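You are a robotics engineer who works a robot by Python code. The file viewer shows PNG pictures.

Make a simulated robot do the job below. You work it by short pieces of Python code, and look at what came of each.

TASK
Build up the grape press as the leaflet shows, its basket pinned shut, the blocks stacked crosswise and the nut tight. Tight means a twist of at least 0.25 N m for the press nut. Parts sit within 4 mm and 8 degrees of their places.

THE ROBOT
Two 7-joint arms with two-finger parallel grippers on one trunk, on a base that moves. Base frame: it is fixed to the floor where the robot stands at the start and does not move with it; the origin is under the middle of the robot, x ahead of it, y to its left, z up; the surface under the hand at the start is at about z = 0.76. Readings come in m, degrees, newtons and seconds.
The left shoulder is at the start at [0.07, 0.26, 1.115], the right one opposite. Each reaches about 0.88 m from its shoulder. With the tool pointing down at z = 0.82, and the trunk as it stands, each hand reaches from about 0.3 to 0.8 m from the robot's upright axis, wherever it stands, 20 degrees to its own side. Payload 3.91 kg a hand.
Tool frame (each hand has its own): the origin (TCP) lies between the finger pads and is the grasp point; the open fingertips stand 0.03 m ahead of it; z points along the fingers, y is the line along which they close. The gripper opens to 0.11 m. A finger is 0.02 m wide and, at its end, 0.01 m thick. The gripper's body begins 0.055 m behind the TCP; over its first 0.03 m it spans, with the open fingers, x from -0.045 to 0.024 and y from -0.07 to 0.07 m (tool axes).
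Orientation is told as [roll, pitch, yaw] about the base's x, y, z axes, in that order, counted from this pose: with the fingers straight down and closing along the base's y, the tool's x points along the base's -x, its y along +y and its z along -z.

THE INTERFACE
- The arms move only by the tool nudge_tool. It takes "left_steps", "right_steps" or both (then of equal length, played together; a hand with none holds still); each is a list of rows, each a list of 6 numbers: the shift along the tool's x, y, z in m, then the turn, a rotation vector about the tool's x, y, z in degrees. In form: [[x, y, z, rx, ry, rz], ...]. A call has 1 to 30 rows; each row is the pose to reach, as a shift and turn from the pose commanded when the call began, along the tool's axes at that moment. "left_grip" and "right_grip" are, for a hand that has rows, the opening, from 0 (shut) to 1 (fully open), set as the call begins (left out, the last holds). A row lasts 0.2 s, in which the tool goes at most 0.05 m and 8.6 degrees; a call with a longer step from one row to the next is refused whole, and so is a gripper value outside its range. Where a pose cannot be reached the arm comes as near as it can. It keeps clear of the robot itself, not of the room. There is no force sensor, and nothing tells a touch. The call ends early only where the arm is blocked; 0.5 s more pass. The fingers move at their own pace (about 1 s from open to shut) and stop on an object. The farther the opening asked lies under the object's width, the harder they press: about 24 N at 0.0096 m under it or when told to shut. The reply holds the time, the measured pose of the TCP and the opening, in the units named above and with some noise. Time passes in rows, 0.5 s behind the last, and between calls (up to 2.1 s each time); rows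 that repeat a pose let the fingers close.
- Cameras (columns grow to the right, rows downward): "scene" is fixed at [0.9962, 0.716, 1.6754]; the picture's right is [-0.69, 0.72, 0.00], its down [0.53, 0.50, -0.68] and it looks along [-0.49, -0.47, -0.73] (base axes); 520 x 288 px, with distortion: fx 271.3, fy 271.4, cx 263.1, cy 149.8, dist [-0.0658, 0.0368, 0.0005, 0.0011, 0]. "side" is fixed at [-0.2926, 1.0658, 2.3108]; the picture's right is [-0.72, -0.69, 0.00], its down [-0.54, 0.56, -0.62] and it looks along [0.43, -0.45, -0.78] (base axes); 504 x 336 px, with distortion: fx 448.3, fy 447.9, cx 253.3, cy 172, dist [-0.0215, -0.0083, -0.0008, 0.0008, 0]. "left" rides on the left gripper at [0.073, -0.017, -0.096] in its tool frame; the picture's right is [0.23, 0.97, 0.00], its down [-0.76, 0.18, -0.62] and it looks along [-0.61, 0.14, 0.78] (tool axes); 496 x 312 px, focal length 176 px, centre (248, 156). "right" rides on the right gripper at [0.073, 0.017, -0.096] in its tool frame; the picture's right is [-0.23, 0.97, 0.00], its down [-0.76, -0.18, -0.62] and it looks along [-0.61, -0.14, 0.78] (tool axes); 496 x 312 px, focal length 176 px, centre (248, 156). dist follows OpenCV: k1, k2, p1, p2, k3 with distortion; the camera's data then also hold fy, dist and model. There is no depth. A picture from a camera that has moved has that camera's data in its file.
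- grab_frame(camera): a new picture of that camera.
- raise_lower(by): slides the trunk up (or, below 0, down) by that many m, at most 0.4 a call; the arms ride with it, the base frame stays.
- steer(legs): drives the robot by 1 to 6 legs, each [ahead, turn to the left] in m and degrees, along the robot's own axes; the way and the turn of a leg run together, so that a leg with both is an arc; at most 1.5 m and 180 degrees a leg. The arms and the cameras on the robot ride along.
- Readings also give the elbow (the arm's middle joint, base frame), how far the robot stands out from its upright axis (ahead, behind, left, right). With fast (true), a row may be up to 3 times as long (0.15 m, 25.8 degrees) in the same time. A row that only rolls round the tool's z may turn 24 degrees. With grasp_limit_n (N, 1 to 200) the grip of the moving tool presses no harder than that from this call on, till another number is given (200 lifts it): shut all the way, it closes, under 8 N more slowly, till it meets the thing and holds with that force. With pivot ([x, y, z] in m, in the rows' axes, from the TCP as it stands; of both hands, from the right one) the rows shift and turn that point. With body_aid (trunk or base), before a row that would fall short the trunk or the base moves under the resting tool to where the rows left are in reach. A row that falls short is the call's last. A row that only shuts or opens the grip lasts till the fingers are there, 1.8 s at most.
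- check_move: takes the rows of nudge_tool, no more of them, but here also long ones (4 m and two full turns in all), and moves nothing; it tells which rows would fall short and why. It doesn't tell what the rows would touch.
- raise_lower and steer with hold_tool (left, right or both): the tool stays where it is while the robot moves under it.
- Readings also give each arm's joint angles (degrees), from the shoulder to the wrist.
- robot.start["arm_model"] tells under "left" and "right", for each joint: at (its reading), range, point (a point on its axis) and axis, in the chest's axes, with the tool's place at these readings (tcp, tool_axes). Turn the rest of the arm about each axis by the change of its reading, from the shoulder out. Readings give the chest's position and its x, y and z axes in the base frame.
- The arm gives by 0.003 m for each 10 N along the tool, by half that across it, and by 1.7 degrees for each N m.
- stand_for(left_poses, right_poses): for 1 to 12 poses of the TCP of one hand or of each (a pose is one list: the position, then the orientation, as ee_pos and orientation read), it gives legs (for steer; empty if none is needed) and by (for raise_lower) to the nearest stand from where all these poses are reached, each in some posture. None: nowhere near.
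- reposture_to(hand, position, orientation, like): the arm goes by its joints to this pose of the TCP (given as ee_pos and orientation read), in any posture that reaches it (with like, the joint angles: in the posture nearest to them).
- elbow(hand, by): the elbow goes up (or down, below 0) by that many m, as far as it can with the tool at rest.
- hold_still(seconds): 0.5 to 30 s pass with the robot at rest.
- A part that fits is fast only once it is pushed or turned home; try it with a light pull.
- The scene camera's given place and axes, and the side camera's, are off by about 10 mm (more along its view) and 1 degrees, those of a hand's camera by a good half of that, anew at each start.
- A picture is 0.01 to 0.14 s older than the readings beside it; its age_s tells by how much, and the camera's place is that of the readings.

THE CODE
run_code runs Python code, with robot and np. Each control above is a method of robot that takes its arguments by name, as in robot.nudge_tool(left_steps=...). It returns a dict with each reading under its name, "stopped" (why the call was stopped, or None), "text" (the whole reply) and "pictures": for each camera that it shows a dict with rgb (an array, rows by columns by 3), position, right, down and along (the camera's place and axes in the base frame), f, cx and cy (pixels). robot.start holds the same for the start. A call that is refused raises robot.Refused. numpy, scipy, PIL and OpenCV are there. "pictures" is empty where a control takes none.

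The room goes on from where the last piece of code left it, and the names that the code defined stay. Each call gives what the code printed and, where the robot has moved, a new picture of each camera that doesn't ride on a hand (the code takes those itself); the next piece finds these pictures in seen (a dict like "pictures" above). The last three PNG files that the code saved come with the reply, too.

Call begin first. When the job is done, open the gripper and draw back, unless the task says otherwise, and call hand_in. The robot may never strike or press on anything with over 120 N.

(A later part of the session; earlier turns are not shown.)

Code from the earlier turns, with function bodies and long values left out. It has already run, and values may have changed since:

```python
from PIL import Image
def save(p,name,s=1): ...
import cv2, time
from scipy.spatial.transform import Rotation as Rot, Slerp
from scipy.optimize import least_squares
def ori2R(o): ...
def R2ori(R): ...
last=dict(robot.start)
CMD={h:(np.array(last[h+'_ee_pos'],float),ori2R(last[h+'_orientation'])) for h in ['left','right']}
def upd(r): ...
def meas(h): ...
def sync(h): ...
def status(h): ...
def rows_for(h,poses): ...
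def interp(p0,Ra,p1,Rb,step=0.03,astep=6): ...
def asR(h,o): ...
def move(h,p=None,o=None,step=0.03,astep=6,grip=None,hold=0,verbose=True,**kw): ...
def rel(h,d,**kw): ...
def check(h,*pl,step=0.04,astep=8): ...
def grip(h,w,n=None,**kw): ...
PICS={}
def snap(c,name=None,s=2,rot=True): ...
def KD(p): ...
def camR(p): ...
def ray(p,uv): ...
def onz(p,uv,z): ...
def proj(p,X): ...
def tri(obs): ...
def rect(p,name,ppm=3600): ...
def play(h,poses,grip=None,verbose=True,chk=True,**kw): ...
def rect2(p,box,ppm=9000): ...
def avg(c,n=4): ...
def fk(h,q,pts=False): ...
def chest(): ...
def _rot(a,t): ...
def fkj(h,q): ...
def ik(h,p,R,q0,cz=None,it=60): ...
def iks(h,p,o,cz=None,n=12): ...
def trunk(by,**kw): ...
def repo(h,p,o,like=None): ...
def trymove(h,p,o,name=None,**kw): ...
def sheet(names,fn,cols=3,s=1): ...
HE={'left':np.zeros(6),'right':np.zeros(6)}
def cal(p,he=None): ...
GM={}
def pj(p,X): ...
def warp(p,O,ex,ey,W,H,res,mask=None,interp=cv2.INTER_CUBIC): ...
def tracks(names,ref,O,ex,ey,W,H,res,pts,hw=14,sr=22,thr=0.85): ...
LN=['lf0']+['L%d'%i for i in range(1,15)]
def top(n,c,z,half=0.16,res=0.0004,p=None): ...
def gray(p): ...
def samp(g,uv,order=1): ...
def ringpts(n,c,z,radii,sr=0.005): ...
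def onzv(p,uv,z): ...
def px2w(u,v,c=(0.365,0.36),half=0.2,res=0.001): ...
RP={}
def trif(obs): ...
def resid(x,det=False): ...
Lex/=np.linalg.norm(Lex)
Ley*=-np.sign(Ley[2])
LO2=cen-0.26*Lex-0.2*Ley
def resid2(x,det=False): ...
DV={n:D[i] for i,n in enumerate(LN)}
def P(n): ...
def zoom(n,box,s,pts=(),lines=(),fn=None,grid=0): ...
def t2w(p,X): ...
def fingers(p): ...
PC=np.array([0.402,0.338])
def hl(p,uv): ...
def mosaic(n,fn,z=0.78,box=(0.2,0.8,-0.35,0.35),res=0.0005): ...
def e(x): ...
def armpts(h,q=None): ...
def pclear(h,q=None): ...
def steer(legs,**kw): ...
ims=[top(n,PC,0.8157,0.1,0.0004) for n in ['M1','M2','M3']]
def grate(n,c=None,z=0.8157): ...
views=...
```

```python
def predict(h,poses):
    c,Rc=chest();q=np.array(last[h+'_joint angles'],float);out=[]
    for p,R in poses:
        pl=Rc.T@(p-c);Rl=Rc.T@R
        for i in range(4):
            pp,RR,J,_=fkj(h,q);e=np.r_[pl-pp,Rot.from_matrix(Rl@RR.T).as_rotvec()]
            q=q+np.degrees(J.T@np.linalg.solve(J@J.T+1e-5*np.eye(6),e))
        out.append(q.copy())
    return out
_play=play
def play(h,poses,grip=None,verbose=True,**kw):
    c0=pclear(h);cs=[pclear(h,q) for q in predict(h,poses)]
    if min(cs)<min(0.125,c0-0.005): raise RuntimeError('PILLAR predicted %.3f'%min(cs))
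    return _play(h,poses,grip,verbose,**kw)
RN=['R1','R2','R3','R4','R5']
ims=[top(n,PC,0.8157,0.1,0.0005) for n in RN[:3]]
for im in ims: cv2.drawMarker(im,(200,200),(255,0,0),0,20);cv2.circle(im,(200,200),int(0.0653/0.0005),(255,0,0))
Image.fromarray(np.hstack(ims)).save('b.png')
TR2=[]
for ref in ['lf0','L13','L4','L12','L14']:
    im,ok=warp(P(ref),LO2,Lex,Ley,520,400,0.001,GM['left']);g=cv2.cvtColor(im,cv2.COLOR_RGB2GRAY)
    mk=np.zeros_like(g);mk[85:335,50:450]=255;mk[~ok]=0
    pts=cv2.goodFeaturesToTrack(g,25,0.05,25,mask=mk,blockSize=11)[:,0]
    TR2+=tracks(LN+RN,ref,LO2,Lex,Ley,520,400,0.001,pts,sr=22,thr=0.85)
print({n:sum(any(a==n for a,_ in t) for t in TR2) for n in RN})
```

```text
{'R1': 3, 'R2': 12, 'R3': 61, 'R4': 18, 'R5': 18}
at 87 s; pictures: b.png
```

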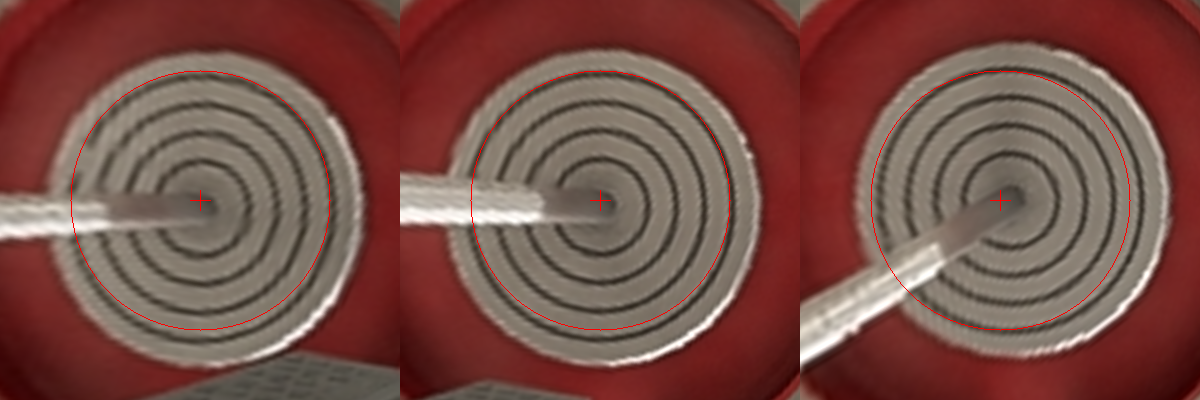

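```python
for n,c in [('R1',PC+[-0.004,-0.002]),('R2',PC+[-0.003,-0.002]),('R3',PC+[0,-0.005]),('R4',PC+[-0.003,0]),('R5',PC+[-0.004,0])]: print(n,grate(n,c))
KP=[]
for t in TR2:
    l=[(P(n),uv) for n,uv in t if n in LN]
    if len(l)>=3:
        X=trif(l);KP+=[(n,X,uv) for n,uv in t if n in RN]
RAD=np.array([0.0233,0.0373,0.0513,0.0653])
def res3(x):
    D=x[6:].reshape(-1,6);C={n:cal(PICS[n],x[:6]+D[i]) for i,n in enumerate(RN)}
    r=[pj(C[n],X)[0]-uv for n,X,uv in KP];r2=[]
    for n in RN:
        o=RP[n];X=onzv(C[n],o[:,1:],0.8157);r2.append((np.hypot(*(X[:,:2]-PC).T)-RAD[o[:,0].astype(int)])*250)
    return np.r_[np.ravel(r),np.concatenate(r2),(D/np.array([.0005]*3+[.002]*3)).ravel()*0.25]
f3=least_squares(res3,np.zeros(36),loss='soft_l1',f_scale=0.3,x_scale=0.001)
print(f3.x[:6],np.median(np.abs(f3.fun)));D=f3.x[6:].reshape(-1,6);print(np.c_[D[:,:3]*1000,np.degrees(D[:,3:])].round(2))
HE['right']=f3.x[:6].copy()
for i,n in enumerate(RN): DV[n]=D[i]
zoom('R3',(110,80,400,230),5,lines=fingers(PICS['R3']),pts=[[*PC,0.97]],fn='a.png');
zoom('R6',(130,30,400,210),5,fn='b.png',grid=10);zoom('R1',(30,0,240,140),6,fn='c.png',grid=10);
```

```text
R1 (array([0.3979, 0.3374, 1.0062]), 170, np.float64(0.0001882089819520965))
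R2 (array([0.3988, 0.3379, 1.014 ]), 208, np.float64(0.00010786018133952455))
R3 (array([0.4019, 0.3329, 1.005 ]), 218, np.float64(0.00012859398319174306))
R4 (array([0.3947, 0.3415, 1.011 ]), 74, np.float64(7.321499726388632e-05))
R5 (array([0.3972, 0.3447, 1.0215]), 29, np.float64(5.893495786232772e-05))
[-0.0035 -0.0002  0.0053 -0.0048  0.0028 -0.0029] 0.03538831948238057
[[-0.02 -0.01  0.07 -0.03 -0.01 -0.07]
 [ 0.21 -0.4   0.4   0.15  0.05  0.04]
 [ 0.03  0.41 -0.35 -0.11  0.02  0.12]
 [-0.4   0.03 -0.05 -0.09 -0.07 -0.12]
 [ 0.13 -0.03 -0.05  0.13 -0.    0.03]]
at 87 s; pictures: a.png, b.png, c.png
```

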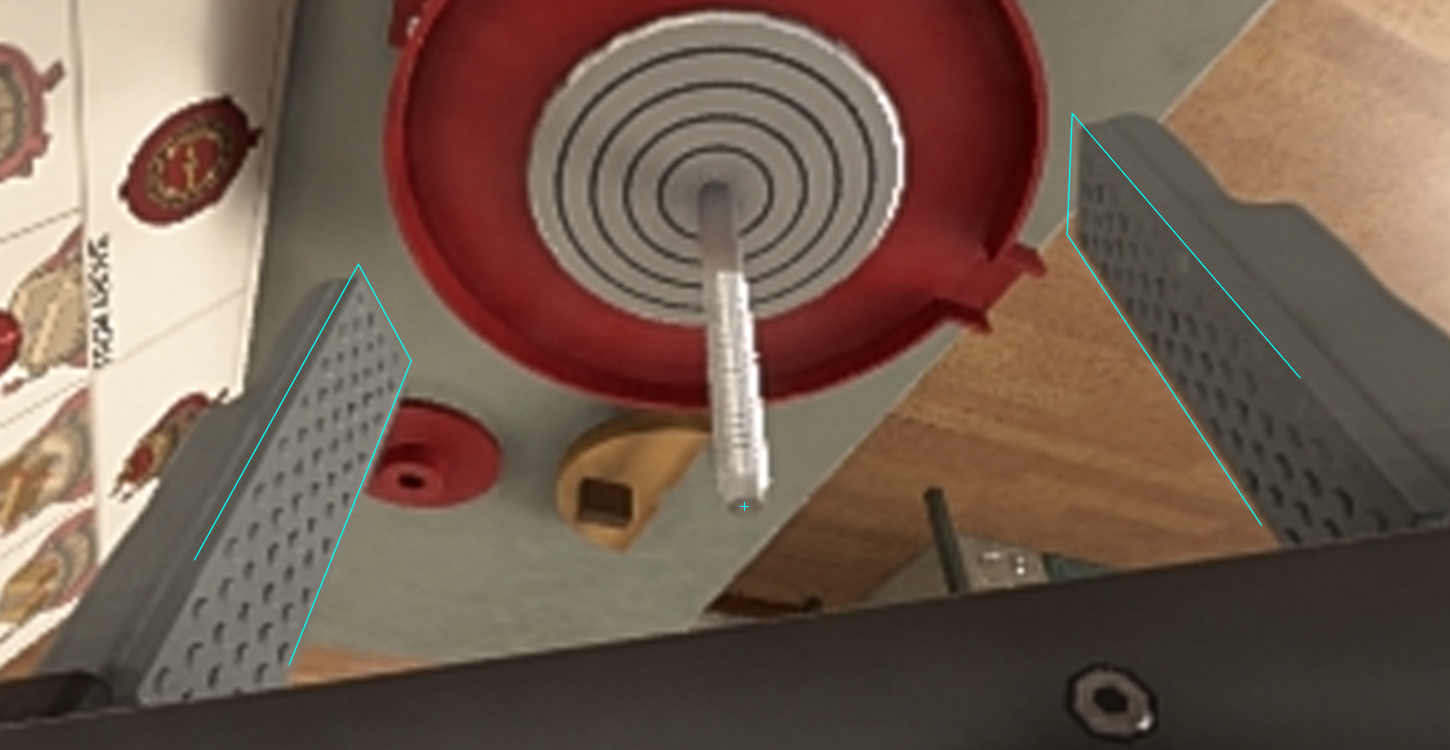

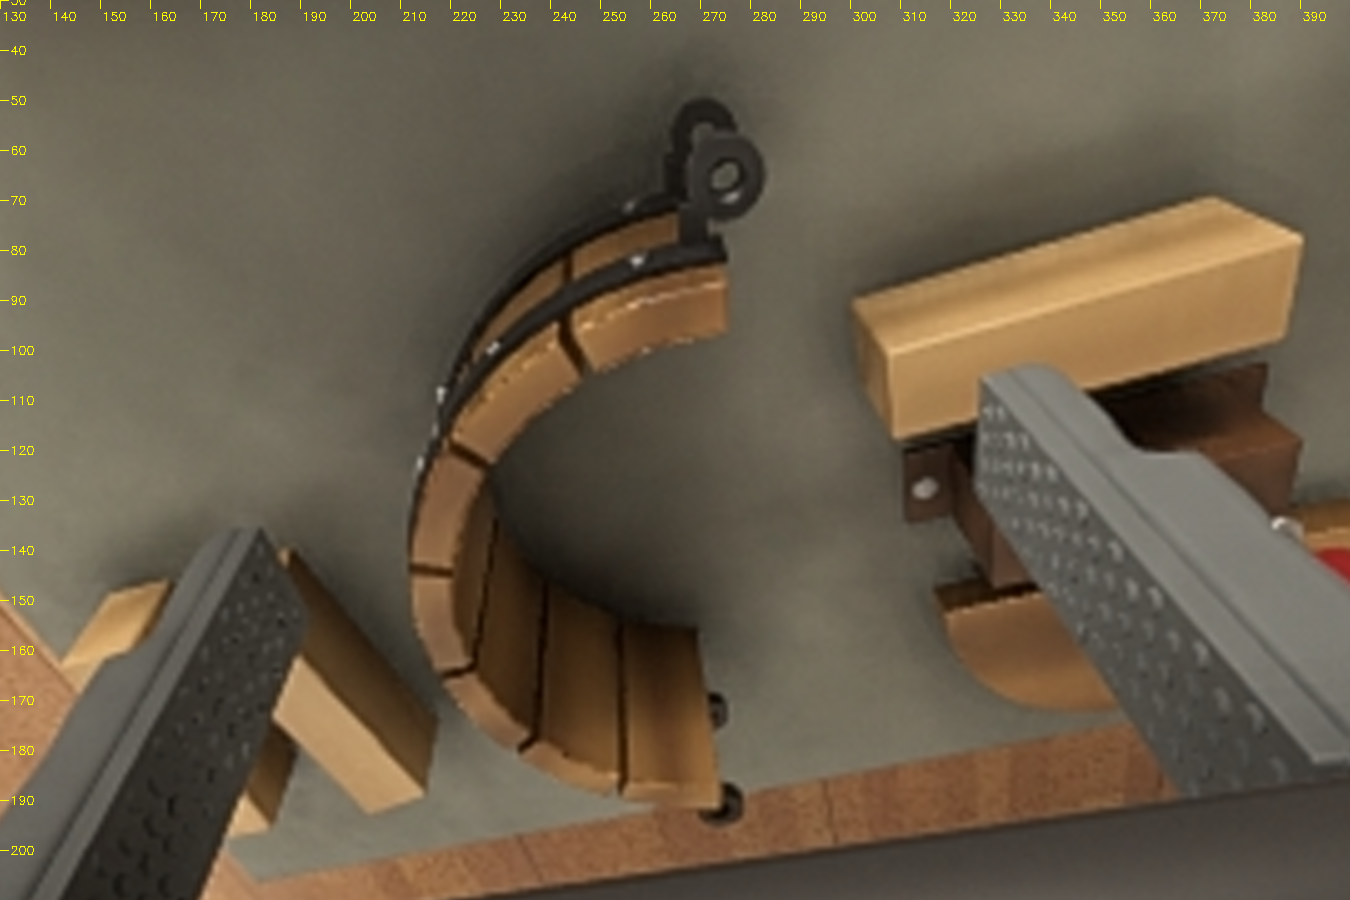

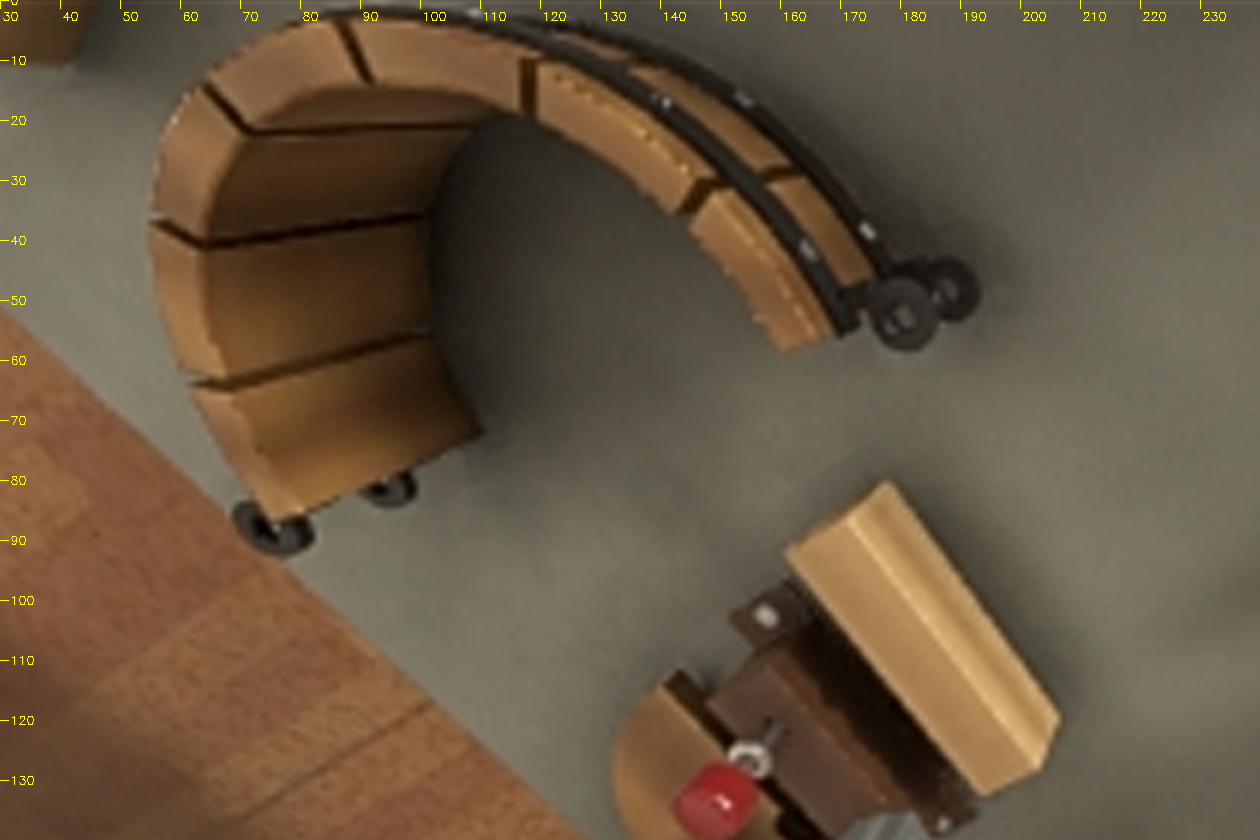

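```python
def T3(**k): 
    X,r=tri([(P(n),uv) for n,uv in k.items()]);return X.round(4),r
print('near top inner',T3(R6=(275.2,96.2),R1=(160.8,58.8)))
print('far bottom inner',T3(R6=(269.4,155.4),R1=(111,72)))
print('far top inner',T3(R6=(274,187),R1=(78.8,86)))
print('eye',T3(R6=(275.3,65.2),R1=(180.8,52.7)))
print('blk bottom',T3(R6=(853/5+130,299/5+30),R1=(888/6+30,481/6)))
print('blk top a',T3(R6=(889/5+130,351/5+30),R1=(852/6+30,509/6)))
print('blk top b',T3(R6=(894/5+130,437/5+30),R1=(785/6+30,551/6)))
print('blk top c',T3(R6=(1302/5+130,238/5+30),R1=(1044/6+30,766/6)))
def topg(n,c,z,half=0.12,res=0.0004,g=0.02,lines=()):
    im=top(n,c,z,half,res)
    for Ln in lines:
        Ln=np.array(Ln);uv=np.c_[(c[1]+half-Ln[:,1])/res,(c[0]+half-Ln[:,0])/res];cv2.polylines(im,[np.round(uv*8).astype(np.int32)],False,(0,255,255),1,cv2.LINE_AA,3)
    if g:
        for x in np.arange(np.ceil((c[0]-half)/g)*g,c[0]+half,g):
            v=int(round((c[0]+half-x)/res));cv2.line(im,(0,v),(8,v),(255,255,0));cv2.putText(im,'%d'%round(x*1000),(10,v+4),0,0.38,(255,255,0))
        for y in np.arange(np.ceil((c[1]-half)/g)*g,c[1]+half,g):
            u=int(round((c[1]+half-y)/res));cv2.line(im,(u,0),(u,8),(255,255,0));cv2.putText(im,'%d'%round(y*1000),(u-12,20),0,0.38,(255,255,0))
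    cv2.putText(im,n,(im.shape[1]-50,im.shape[0]-8),0,0.5,(255,255,0))
    return im
def tile(ims,fn,cols=3):
    ims=list(ims)
    while len(ims)%cols: ims.append(ims[0]*0)
    Image.fromarray(np.vstack([np.hstack(ims[i:i+cols]) for i in range(0,len(ims),cols)])).save(fn)
```

```text
near top inner (array([0.5781, 0.0294, 0.8257]), [[0.1, 0.1], [0.0, -0.1]])
far bottom inner (array([0.7195, 0.0069, 0.7698]), [[0.2, -0.3], [-0.5, -0.1]])
far top inner (array([0.7534, 0.0053, 0.8265]), [[0.0, -0.0], [-0.1, -0.0]])
eye (array([0.5441, 0.0352, 0.815 ]), [[0.3, 0.1], [-0.0, -0.3]])
blk bottom (array([0.6061, 0.078 , 0.7513]), [[0.2, 0.3], [0.1, -0.2]])
blk top a (array([0.6025, 0.0764, 0.8008]), [[-0.4, -0.9], [-0.5, 0.5]])
blk top b (array([0.6332, 0.0787, 0.7986]), [[-0.1, -0.3], [-0.2, 0.1]])
blk top c (array([0.5969, 0.1887, 0.7966]), [[-0.2, -0.7], [-0.3, 0.3]])
at 87 s; pictures: none, as the robot has not moved
```

```python
tile([topg(n,(0.645,0.01),0.83,0.13,0.0005) for n in ['R1','R5','R6','L8','L10','L7']],'a.png')
tile([topg(n,(0.385,-0.08),0.83,0.13,0.0005) for n in ['R0','L4','L7','L8','L9','L10']],'b.png')
```

```text
at 87 s; pictures: a.png, b.png
```

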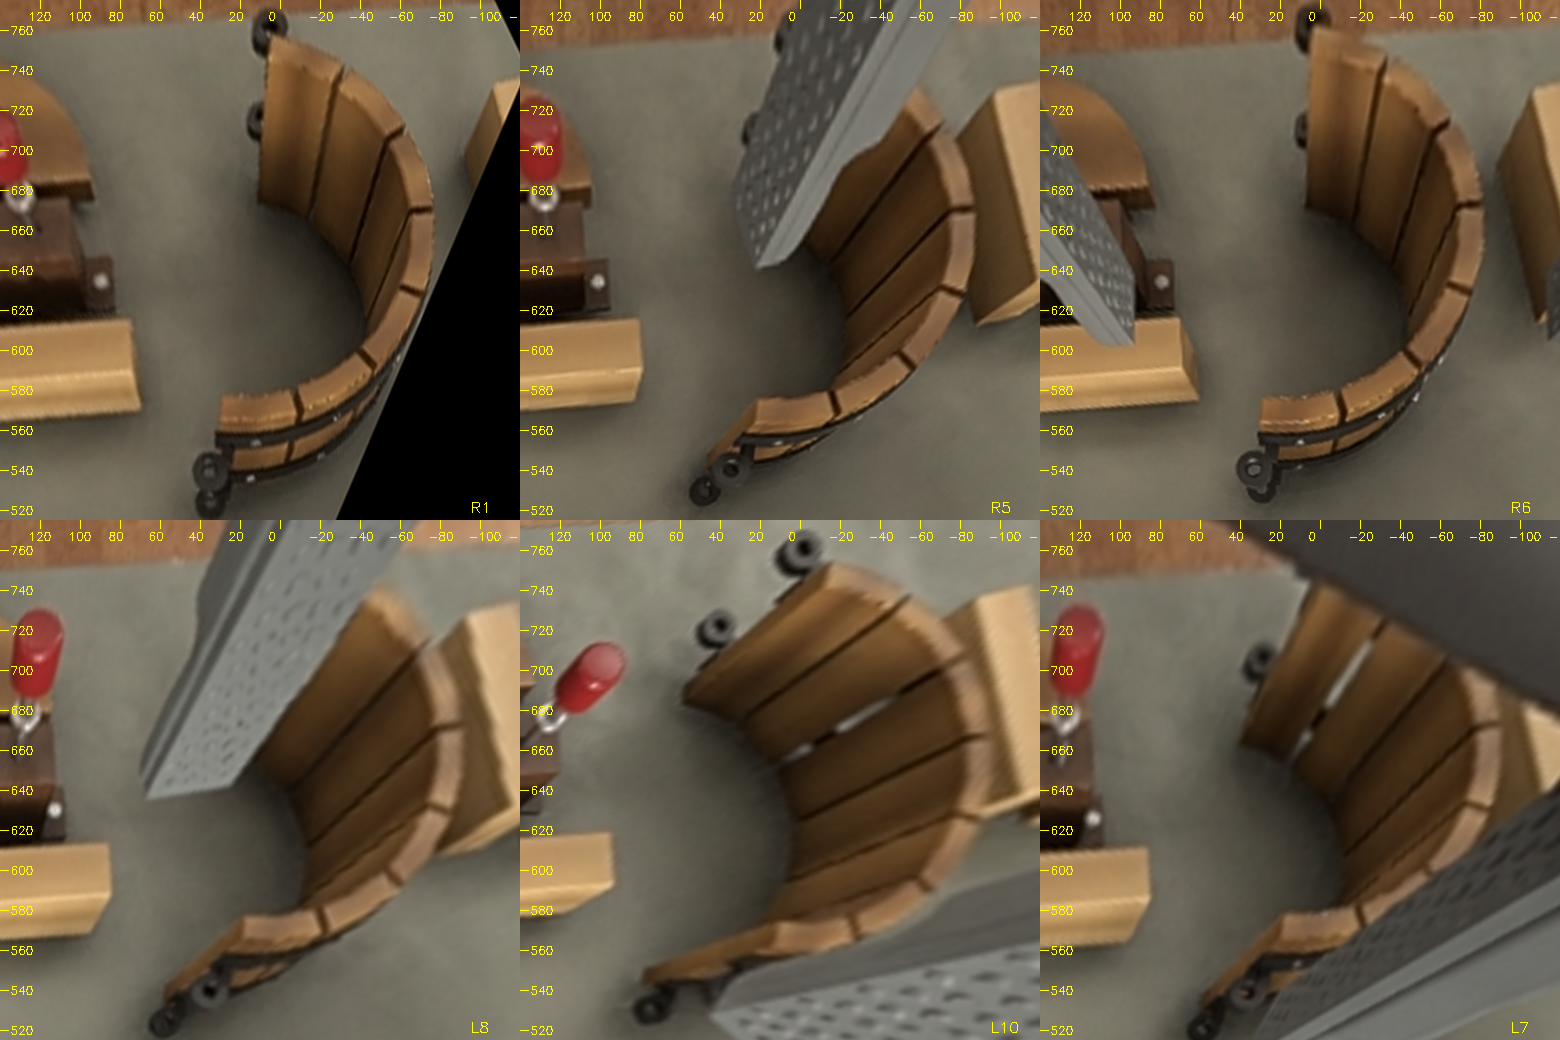

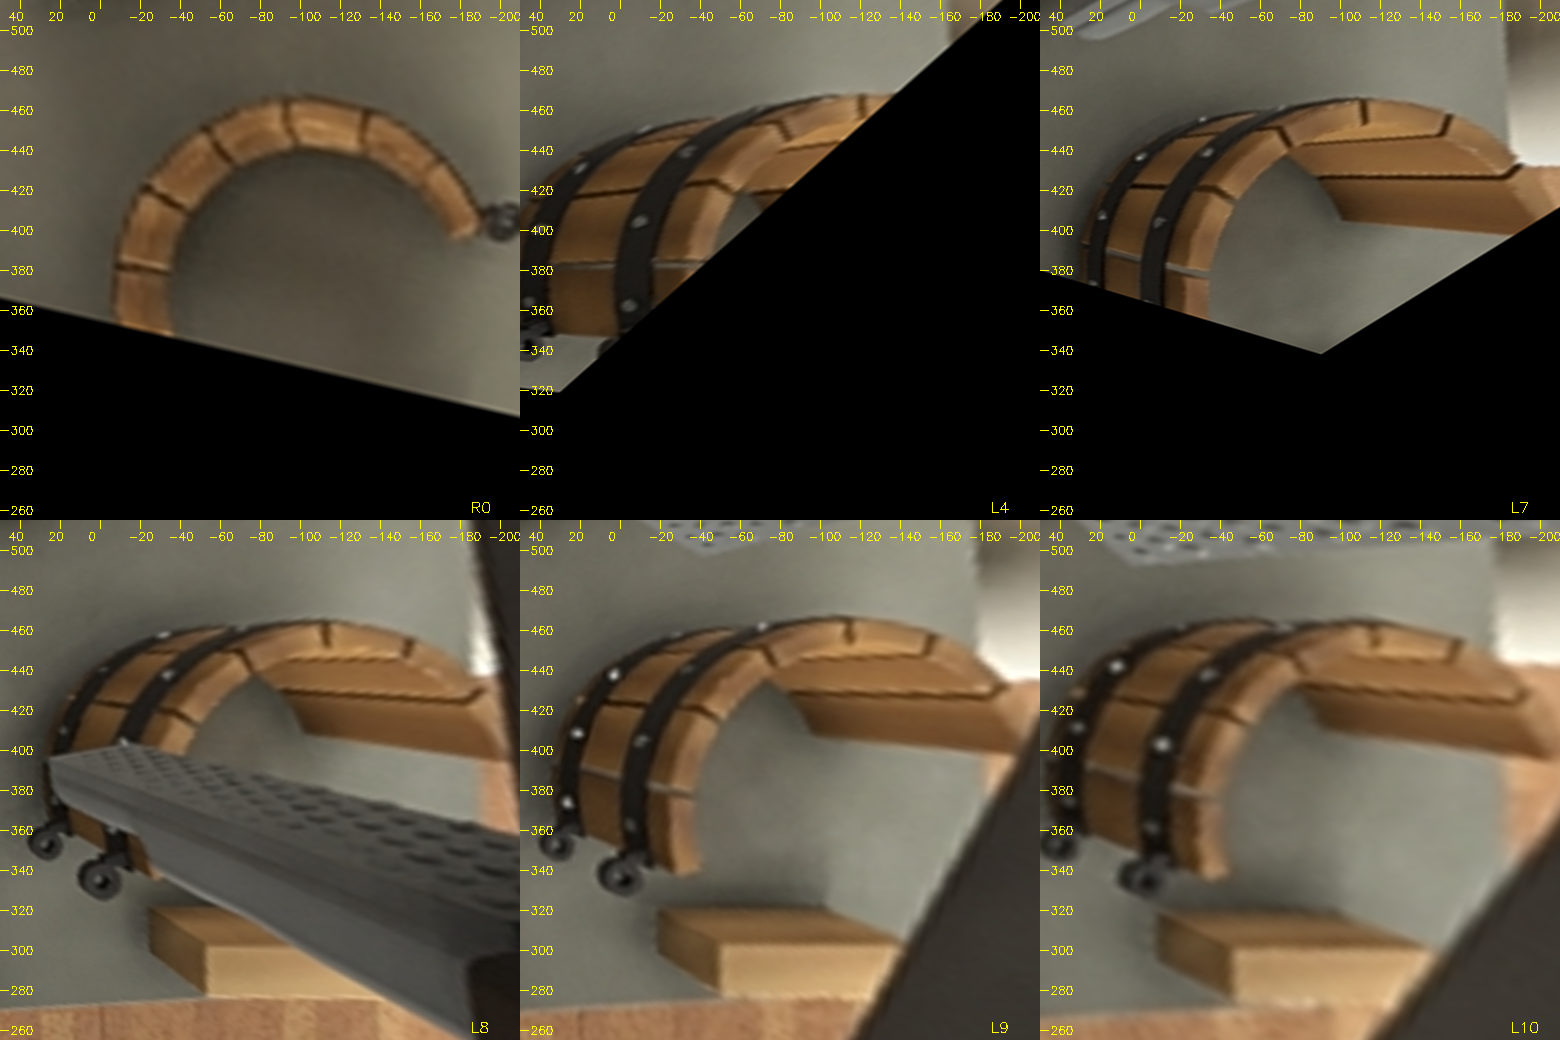

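```python
def tp2uv(n,uv,c,z,half,res): return pj(P(n),np.r_[px2w(*uv,c=c,half=half,res=res),z])[0]
gB={'R1':[(298,404),(368,360),(410,290),(420,210),(394,135),(338,80)],'R5':[(314,402),(385,363),(429,291),(441,209),(412,133)],'R6':[(303,406),(373,362),(417,289),(428,204),(402,126),(342,68)],
'L8':[(323,401),(395,357),(437,289),(450,207)],'L10':[(334,405),(407,362),(446,298),(453,218),(432,143),(385,82)],'L7':[(320,397),(394,349),(433,282),(447,207)]}
gA={'L7':[(156,273),(178,193),(247,137),(325,112),(407,124)],'L8':[None,(184,196),(246,141),(326,114),(409,127)],'L9':[(162,276),(188,194),(249,137),(329,113),(410,124),(480,167)],'L10':[(168,279),(196,199),(258,144),(335,117),(416,130),(481,175)],'L4':[(165,265),(202,189),(265,131),(342,106)]}
def gapfit(g,c,x0,sg):
    ob=[(n,i,tp2uv(n,uv,c,0.83,0.13,0.0005)) for n in g for i,uv in enumerate(g[n]) if uv]
    def r(x):
        return np.ravel([pj(P(n),np.array([x[0]+x[3]*np.cos(a),x[1]+x[3]*np.sin(a),x[4]]))[0]-uv for n,i,uv in ob for a in [np.radians(x[2]+sg*(i-2.5)*180/7)]])
    f=least_squares(r,x0,loss='soft_l1',f_scale=0.5);print(f.x,f.fun.std());return f.x
xB=gapfit(gB,(0.645,0.01),[0.65,0.01,-100,0.086,0.845],1)
xA=gapfit(gA,(0.385,-0.08),[0.37,-0.1,15,0.086,0.845],-1)
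def TT(c,z,half,res,**k): return T3(**{n:tp2uv(n,uv,c,z,half,res) for n,uv in k.items()})
cB=((0.645,0.01),0.83,0.13,0.0005);cA=((0.385,-0.08),0.83,0.13,0.0005)
print('B near up',TT(*cB,R1=(210,470),R5=(210,470),R6=(213,469),L8=(210,470),L7=(208,472)))
print('B near low',TT(*cB,R5=(185,491),L8=(165,503),L10=(131,490),L7=(164,509)))
print('B far up',TT(*cB,L10=(282,29),R6=(272,22),R1=(268,26)))
print('B far low',TT(*cB,L10=(198,106),R6=(270,128),R1=(261,120)))
print('A near up',TT(*cA,L8=(101,361),L9=(103,359),L10=(106,361)))
print('A near low',TT(*cA,L8=(46,325),L9=(37,325),L10=(19,325),L4=(11,342)))
print('B bottom far',TT(*cB,L10=(163,178),R6=(266,206),R1=(259,201),L7=(200,225)))
```

```text
[  0.6458   0.0202 -97.0271   0.0851   0.8499] 0.6300135820278446
[ 0.37   -0.0995 17.7056  0.0872  0.849 ] 0.5474241646343324
B near up (array([0.5408, 0.0342, 0.8274]), [[-0.2, -0.5], [0.0, 0.1], [0.4, -0.4], [0.1, -0.3], [-0.0, 0.4]])
B near low (array([0.541 , 0.0331, 0.7724]), [[0.2, -0.3], [0.1, 0.2], [0.1, -0.1], [-0.1, -0.0]])
B far up (array([0.7548, 0.0054, 0.837 ]), [[0.2, -0.0], [0.6, -0.3], [-0.6, -0.6]])
B far low (array([0.7551, 0.0047, 0.7853]), [[-0.2, -0.0], [0.6, -0.2], [-0.9, -0.6]])
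A near up (array([0.3379, 0.0044, 0.8377]), [[0.1, 0.1], [-0.3, 0.0], [0.1, -0.1]])
A near low (array([0.3401, 0.0083, 0.7931]), [[0.6, -0.4], [-0.3, 0.2], [0.3, 0.4], [0.3, -0.3]])
B bottom far (array([0.7295, 0.0048, 0.7589]), [[-1.1, 0.1], [-0.1, -0.3], [-0.6, -0.2], [0.5, 0.6]])
at 87 s; pictures: none, as the robot has not moved
```

```python
def circ(c,r,z,a0=0,a1=360,n=90):
    a=np.radians(np.linspace(a0,a1,n));return np.c_[c[0]+r*np.cos(a),c[1]+r*np.sin(a),0*a+z]
tile([topg(n,PC,0.825,0.185,0.0007,lines=[circ(PC,0.135,0)]) for n in ['L3','L11','L12','R2','R3','M3']],'a.png')
zoom('R3',(170,20,340,190),8,fn='b.png',grid=10);zoom('R2',(200,20,380,190),8,fn='c.png',grid=10);
```

```text
at 87 s; pictures: a.png, b.png, c.png
```

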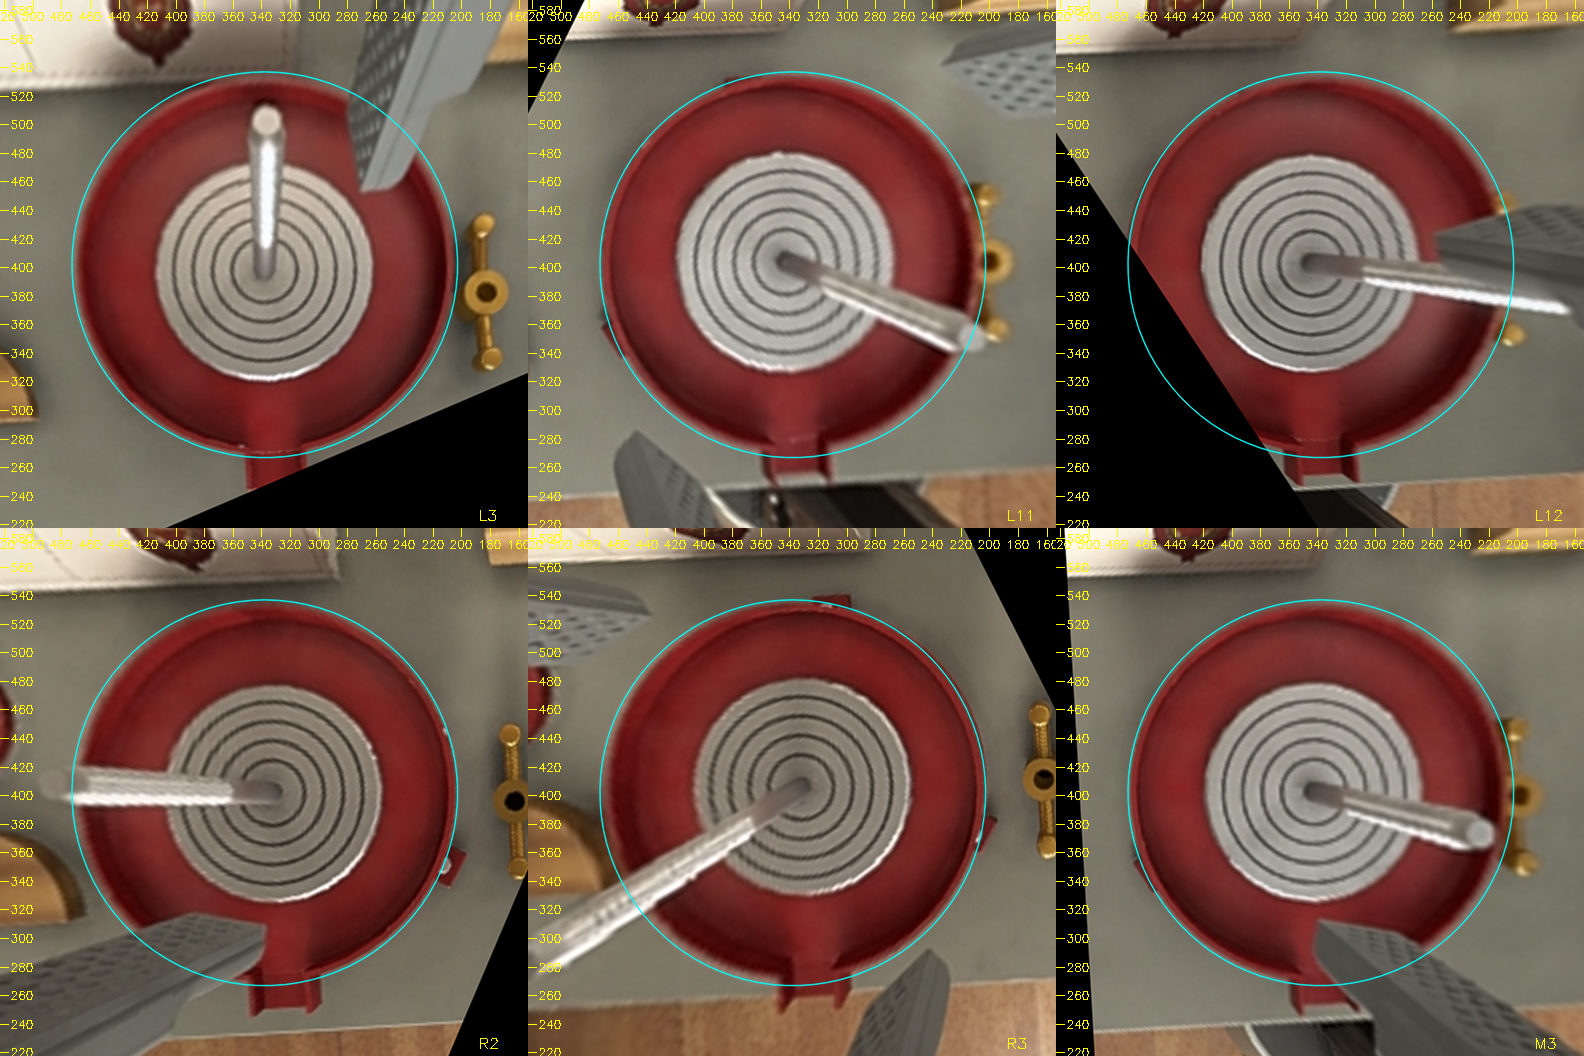

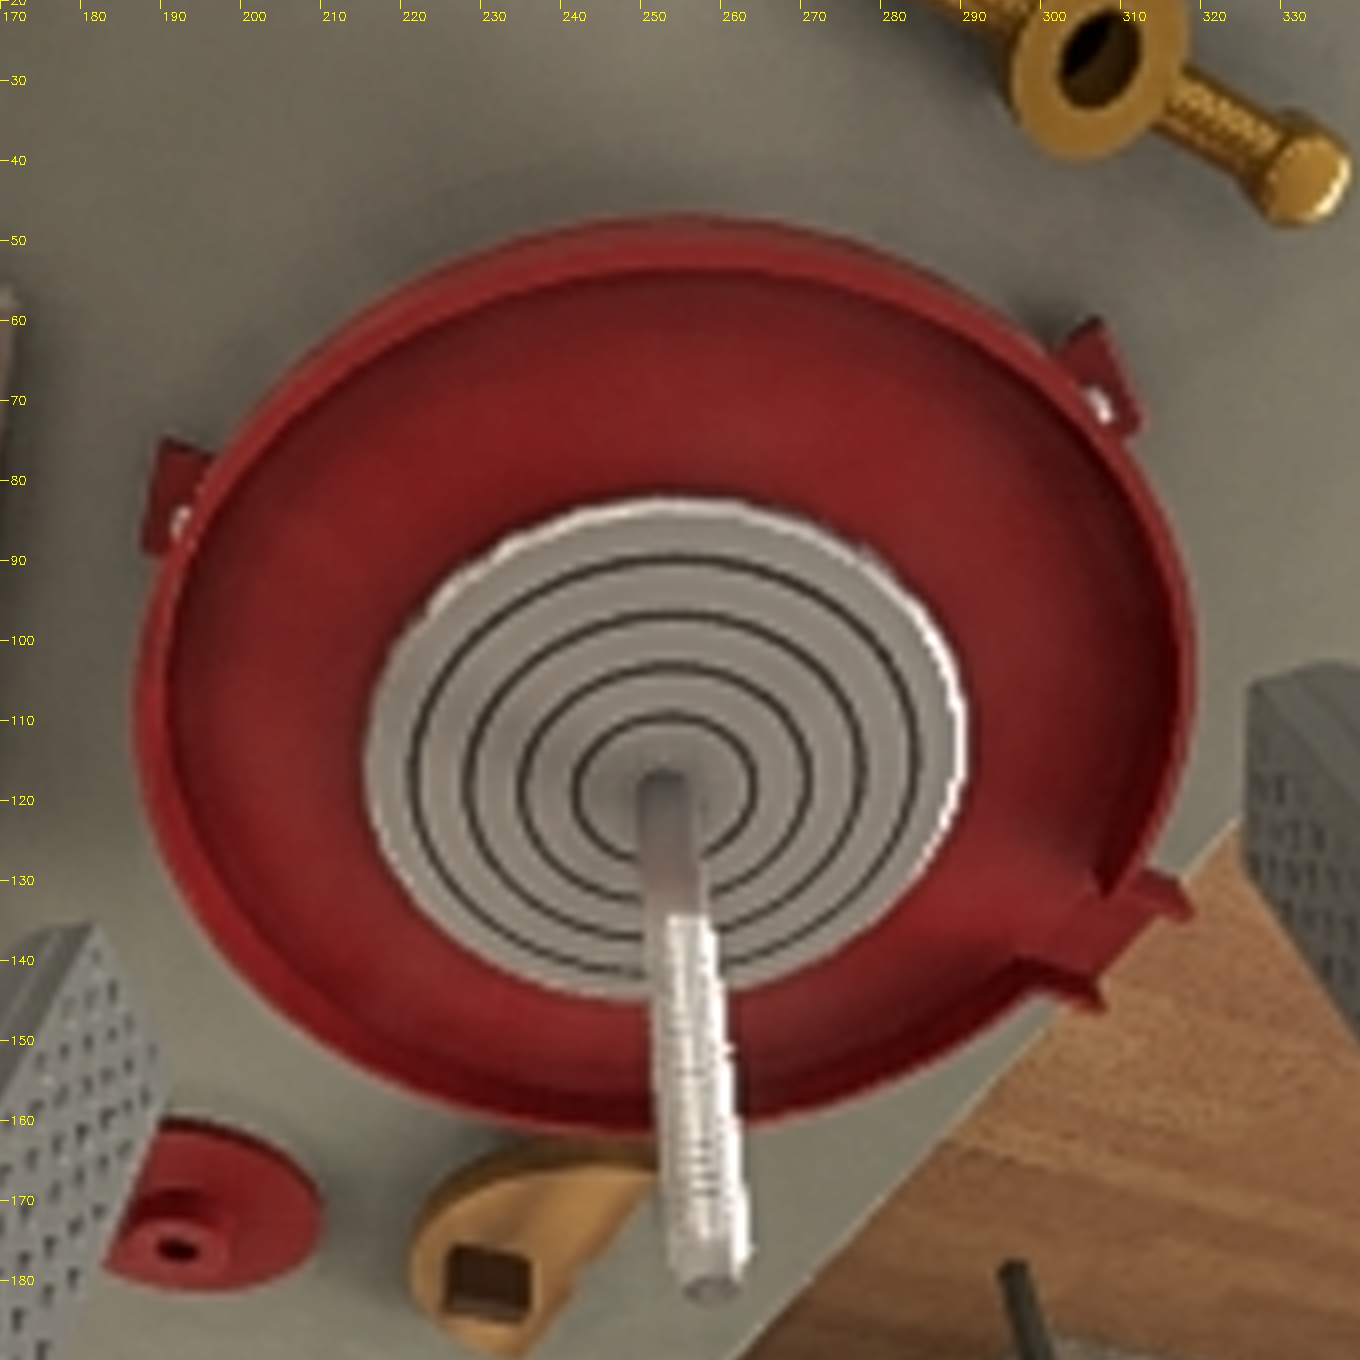

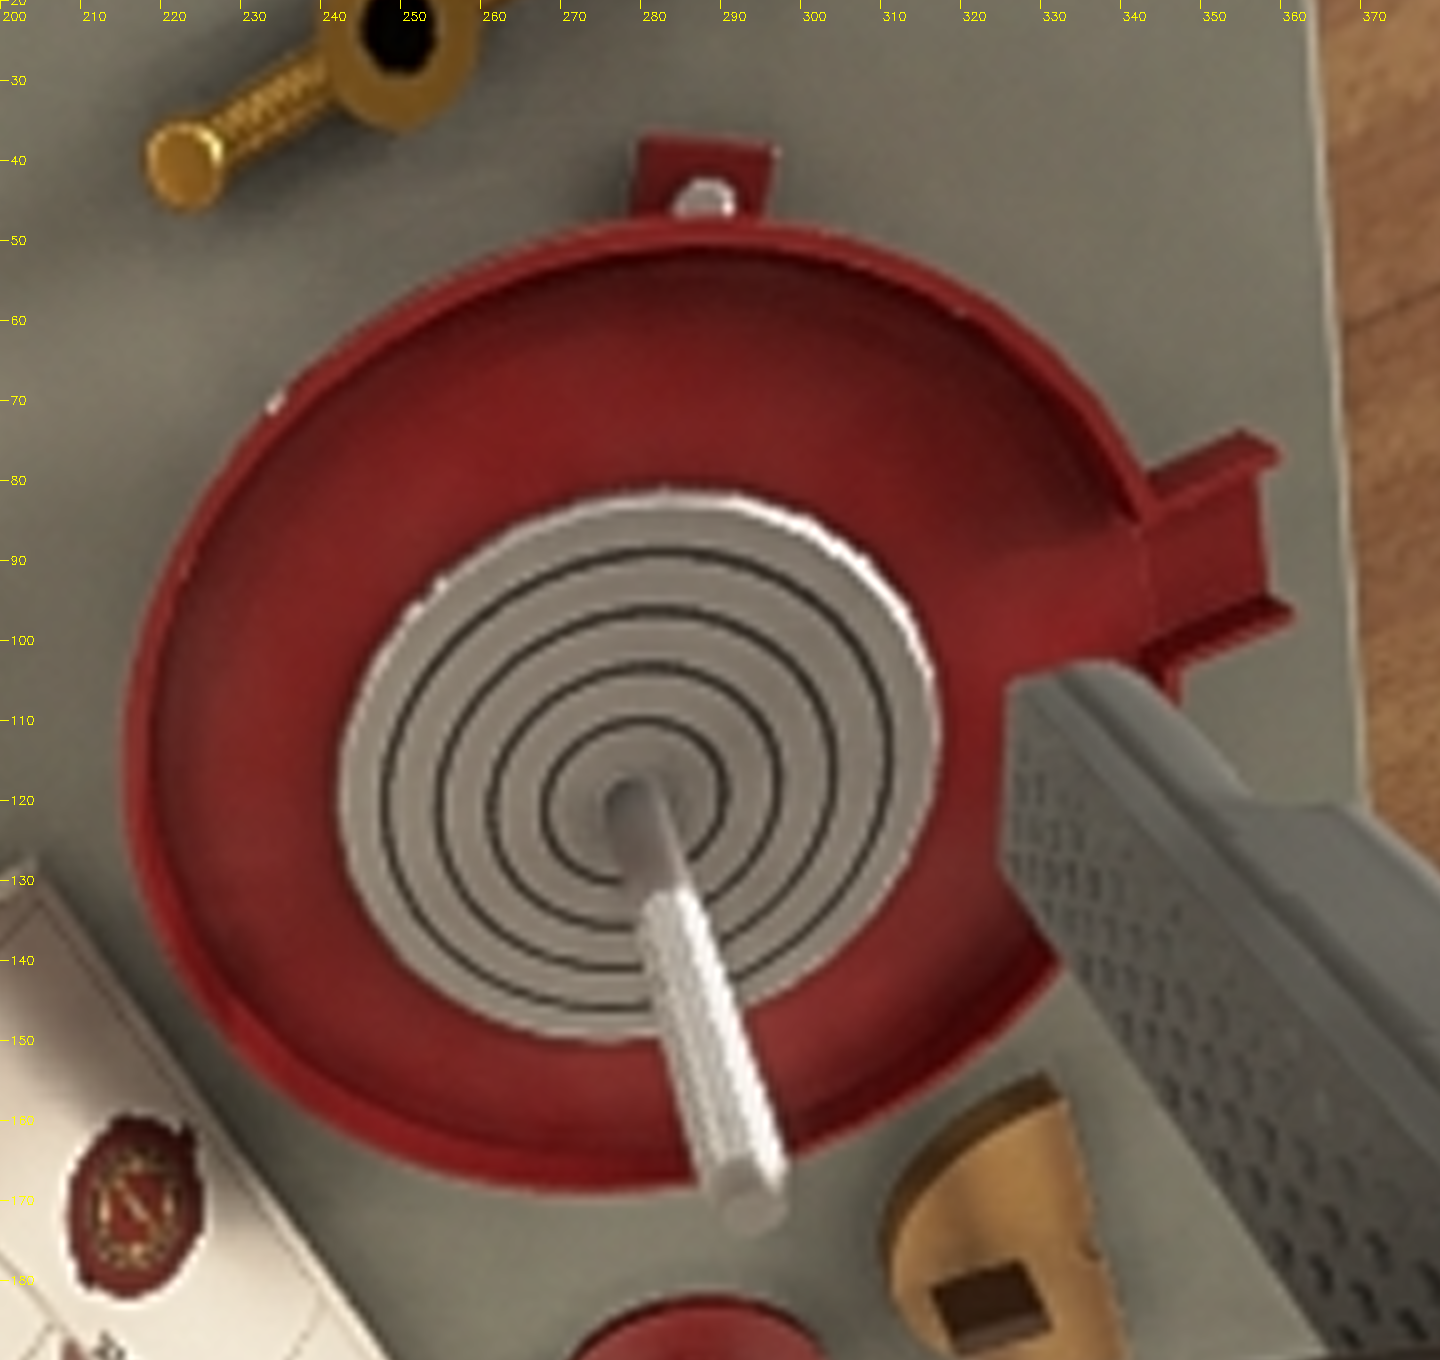

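```python
cP=(PC,0.825,0.185,0.0007)
a=T3(R3=(318.9,134),R2=(359.6,77.3),L11=tp2uv('L11',(302,484),*cP),L12=tp2uv('L12',(301,483),*cP))
b=T3(R3=(307.9,145.9),R2=(361.3,96.8),L11=tp2uv('L11',(237,486),*cP),L12=tp2uv('L12',(230,486),*cP))
print(a,b);m=(a[0]+b[0])[:2]/2-PC;print(np.degrees(np.arctan2(m[1],m[0])))
for n,uvs in [('R2',[(280,37),(297,38.5)]),('R3',[(307.5,59.7),(312.7,72.5)]),('R3',[(190.4,74.6),(187.5,89)])]:
    m=np.mean([onz(P(n),uv,0.763) for uv in uvs],0)[:2]-PC;print(np.degrees(np.arctan2(m[1],m[0])),np.hypot(*m))
def ikat(h,p,o,head,cz,q0):
    sv=last['chest axes'];last['chest axes']=Rot.from_euler('z',head,degrees=True).as_matrix().T.tolist()
    try: q,e,m,el=ik(h,p,ori2R(o),q0,cz)
    finally: last['chest axes']=sv
    return q.round(),round(e,4),round(m),el.round(2)
q0=[90,30,-115,90,-65,0,100]
for head,cz in [(-20,1.3),(-30,1.35),(-10,1.25)]:
    print(head,cz)
    for p,o in [([0.636,-0.065,0.85],[0,0,-7]),([0.452,-0.073,0.85],[0,0,-72]),([0.69,-0.17,0.81],[0,0,0]),([0.29,-0.11,0.81],[0,0,-90]),([0.755,0.18,0.81],[0,0,0]),([0.316,0.334,0.9],[0,0,-87])]:
        print('  ',p,*ikat('left',p,o,head,cz,q0))
```

```text
(array([0.2459, 0.3086, 0.8198]), [[0.1, 0.7], [-0.2, -0.7], [0.3, -0.2], [-0.1, -0.3]]) (array([0.2394, 0.3528, 0.8131]), [[-0.5, -0.2], [0.7, -0.2], [-0.2, -0.4], [-0.3, 1.0]])
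-177.37705074331038
-116.65162540922535 0.14130023436945144
-116.4268206448321 0.1408422817148145
3.339250916081971 0.14101916840503387
-20 1.3
   [0.636, -0.065, 0.85] [ 70.   7. -85.  40. -77. -15. 134.] 0.0 7 [0.5  0.11 1.17]
   [0.452, -0.073, 0.85] [  77.   11. -110.   94.  -69.  -14.  121.] 0.0 15 [0.51 0.14 1.2 ]
   [0.69, -0.17, 0.81] [  69.  -20. -147.    2.  -24.   57.  172.] 0.2727 0 [ 0.4  -0.02  1.15]
   [0.29, -0.11, 0.81] [  68.   -6. -115.  101.  -72.  -26.  127.] 0.0 12 [0.45 0.04 1.15]
   [0.755, 0.18, 0.81] [  72.   15. -146.   17.  -41.   44.  143.] 0.0 1 [0.5  0.18 1.16]
   [0.316, 0.334, 0.9] [ 39.  85. -83. 144. -64. -37.  73.] 0.0 0 [0.32 0.56 1.25]
-30 1.35
   [0.636, -0.065, 0.85] [ 61.  22. -77.  53. -74. -21. 138.] 0.0 10 [0.53 0.13 1.18]
   [0.452, -0.073, 0.85] [  67.   23. -106.   97.  -68.  -24.  120.] 0.0 16 [0.53 0.13 1.2 ]
   [0.69, -0.17, 0.81] [  64.  -10. -147.    2.  -28.   52.  172.] 0.1863 0 [ 0.43 -0.04  1.16]
   [0.29, -0.11, 0.81] [  58.    5. -112.  100.  -71.  -35.  125.] 0.0 13 [0.47 0.03 1.14]
   [0.755, 0.18, 0.81] [  64.   29. -120.   19.  -50.   28.  127.] 0.0 17 [0.53 0.18 1.19]
   [0.316, 0.334, 0.9] [  3.  91. -79. 136. -18. -43.  46.] 0.0 8 [0.39 0.52 1.33]
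-10 1.25
   [0.636, -0.065, 0.85] [  81.  -15. -122.   24.  -69.   23.  139.] 0.0 8 [0.44 0.06 1.18]
   [0.452, -0.073, 0.85] [  84.   -1. -111.   89.  -69.   -5.  119.] 0.0 15 [0.48 0.14 1.2 ]
   [0.69, -0.17, 0.81] [  74.  -23. -147.    3.  -18.   60.  172.] 0.2597 0 [0.4  0.03 1.13]
   [0.29, -0.11, 0.81] [  76.  -15. -114.  101.  -72.  -17.  126.] 0.0 8 [0.43 0.06 1.15]
   [0.755, 0.18, 0.81] [  76.    3. -147.   12.  -17.   63.  169.] 0.2332 0 [0.47 0.19 1.14]
   [0.316, 0.334, 0.9] [  86.   71. -114.  144.  -76.  -24.   88.] 0.0446 0 [0.32 0.56 1.23]
at 87 s; pictures: none, as the robot has not moved
```

```python
TH=3.2;EU=np.array([np.cos(np.radians(TH)),np.sin(np.radians(TH)),0]);EV=np.array([-EU[1],EU[0],0]);EZ=np.array([0,0,1.])
def W(u,v,z): return np.r_[PC,0]+u*EU+v*EV+z*EZ
def c2w(p): c,Rc=chest();return c+Rc@np.array(p)
def radii(h,q=None): return np.hypot(*armpts(h,q)[:,:2].T).round(3)
move('right',[0.48,0.06,1.15],[0,0,65]);print(pclear('right'))
for pp,o in [([0.38,-0.13,0.05],[0,0,65]),([0.36,-0.13,0.0],[0,0,65]),([0.38,-0.13,0.10],[0,-10,65])]:
    ps=interp(*CMD['right'],c2w(pp),ori2R(o));qs=predict('right',ps);print(qs[-1].round(),radii('right',qs[-1]),min(pclear('right',q) for q in qs));check('right',(c2w(pp),o))
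```

```text
right t 88.7 pos [0.4804 0.0614 1.1494] ori [-0.2  0.1 64.7] w 0.11 q [104.4, 14.5, -110.7, 109.6, -69.6, 7.4, 139.2] err mm [ 0.4  1.4 -0.6] stop None
0.16564829663835412
[141.  21. -93. 114. -84.  50. 139.] [0.269 0.331 0.475 0.348 0.402 0.402 0.402] 0.11377078127297226
every row is in reach
[136.  23. -90. 125. -78.  45. 152.] [0.269 0.336 0.497 0.341 0.383 0.383 0.383] 0.103377308034014
every row is in reach
[146.  25. -90. 112. -83.  49. 139.] [0.269 0.334 0.477 0.336 0.389 0.392 0.402] 0.09186662687921877
every row is in reach
at 89 s; pictures: scene, side
```

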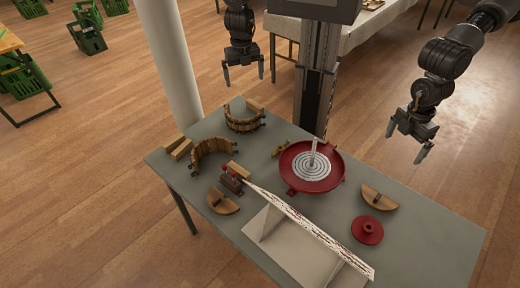

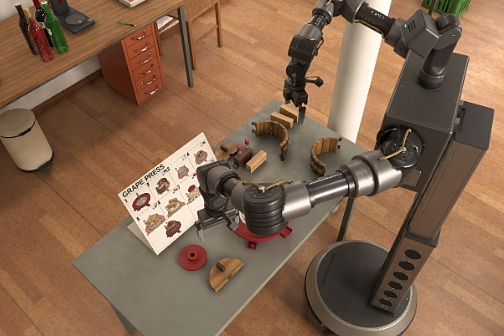

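```python
def elbow(h,by):
    r=robot.elbow(hand=h,by=by);upd(r);print(h,'elbow',last[h+'_elbow'],last[h+'_joint angles'],r['stopped'])
elbow('right',0.05);print(radii('right'),pclear('right'))
move('right',[0.45,0.03,1.28],[0,0,65]);print(radii('right'),pclear('right'))
move('right',[0.42,0.01,1.38],[0,0,65]);print(radii('right'),pclear('right'))
```

```text
right elbow [0.5007, -0.1341, 1.5454] [113.5, 9.6, -126.1, 110.9, -52.9, 11.1, 142.7] None
[0.268 0.326 0.516 0.467 0.482 0.482 0.482] 0.18985785795215243
right t 91.1 pos [0.448  0.0315 1.2787] ori [-0.2  0.  64.7] w 0.11 q [130.3, 16.0, -118.3, 121.3, -56.9, 25.0, 148.2] err mm [-2.   1.5 -1.3] stop None
[0.269 0.329 0.495 0.419 0.448 0.448 0.449] 0.14452241389316395
Traceback (most recent call last):
  File "code30", line 6, in <module>
    move('right',[0.42,0.01,1.38],[0,0,65]);print(radii('right'),pclear('right'))
    ~~~~^^^^^^^^^^^^^^^^^^^^^^^^^^^^^^^^^^^
  File "code2", line 51, in move
    return play(h,poses,grip,verbose,**kw)
  File "code22", line 14, in play
    if min(cs)<min(0.125,c0-0.005): raise RuntimeError('PILLAR predicted %.3f'%min(cs))
                                    ^^^^^^^^^^^^^^^^^^^^^^^^^^^^^^^^^^^^^^^^^^^^^^^^^^^
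RuntimeError: PILLAR predicted 0.123
at 91 s; pictures: scene, side
```

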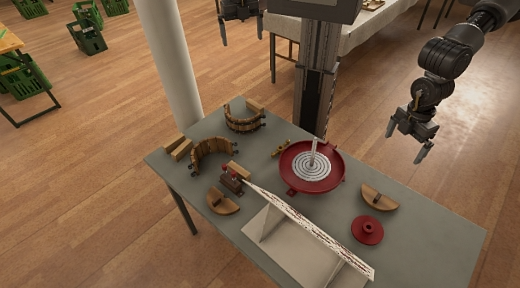

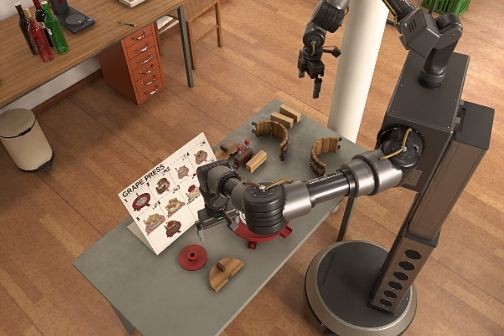

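```python
elbow('right',0.04);print(radii('right'),pclear('right'))
for z in [1.34,1.40,1.45]:
    move('right',[0.44,0.01,z],[0,0,65]);print(radii('right'),pclear('right'))
    if last['right_joint angles'][2]>-130: elbow('right',0.02);print(radii('right'),pclear('right'))
```

```text
right elbow [0.4242, -0.1755, 1.678] [137.6, 11.0, -130.5, 121.6, -42.8, 26.4, 149.8] None
[0.268 0.315 0.456 0.418 0.447 0.448 0.448] 0.1733742188251305
right t 93.0 pos [0.4401 0.0119 1.3393] ori [-0.3  0.  64.7] w 0.11 q [142.3, 17.7, -122.1, 122.7, -52.1, 34.6, 147.7] err mm [ 0.1  1.9 -0.7] stop None
[0.268 0.324 0.466 0.401 0.439 0.439 0.439] 0.13513215231169645
right elbow [0.3941, -0.2176, 1.7083] [145.4, 15.6, -127.4, 122.9, -45.9, 35.0, 148.5] None
[0.269 0.319 0.449 0.401 0.439 0.439 0.439] 0.14876772753401069
right t 94.8 pos [0.4397 0.0101 1.4005] ori [-0.2  0.  64.7] w 0.11 q [148.3, 18.3, -120.2, 117.6, -55.7, 44.3, 143.3] err mm [-0.3  0.1  0.5] stop None
[0.269 0.322 0.449 0.391 0.438 0.439 0.439] 0.1382747655377356
right elbow [0.3536, -0.2281, 1.738] [153.4, 15.2, -128.7, 118.1, -45.6, 45.6, 145.1] None
[0.269 0.312 0.42  0.389 0.437 0.438 0.438] 0.16352478612855104
right t 96.6 pos [0.4386 0.0113 1.4485] ori [-0.2  0.  64.7] w 0.11 q [154.9, 16.4, -123.1, 112.1, -55.6, 52.9, 138.9] err mm [-1.4  1.3 -1.5] stop None
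[0.27  0.315 0.42  0.381 0.438 0.438 0.439] 0.16023229616346474
right elbow [0.3083, -0.2286, 1.7583] [160.7, 12.5, -133.7, 112.8, -41.8, 54.8, 142.3] None
[0.271 0.305 0.386 0.383 0.439 0.439 0.44 ] 0.19239791074049628
at 98 s; pictures: scene, side
```

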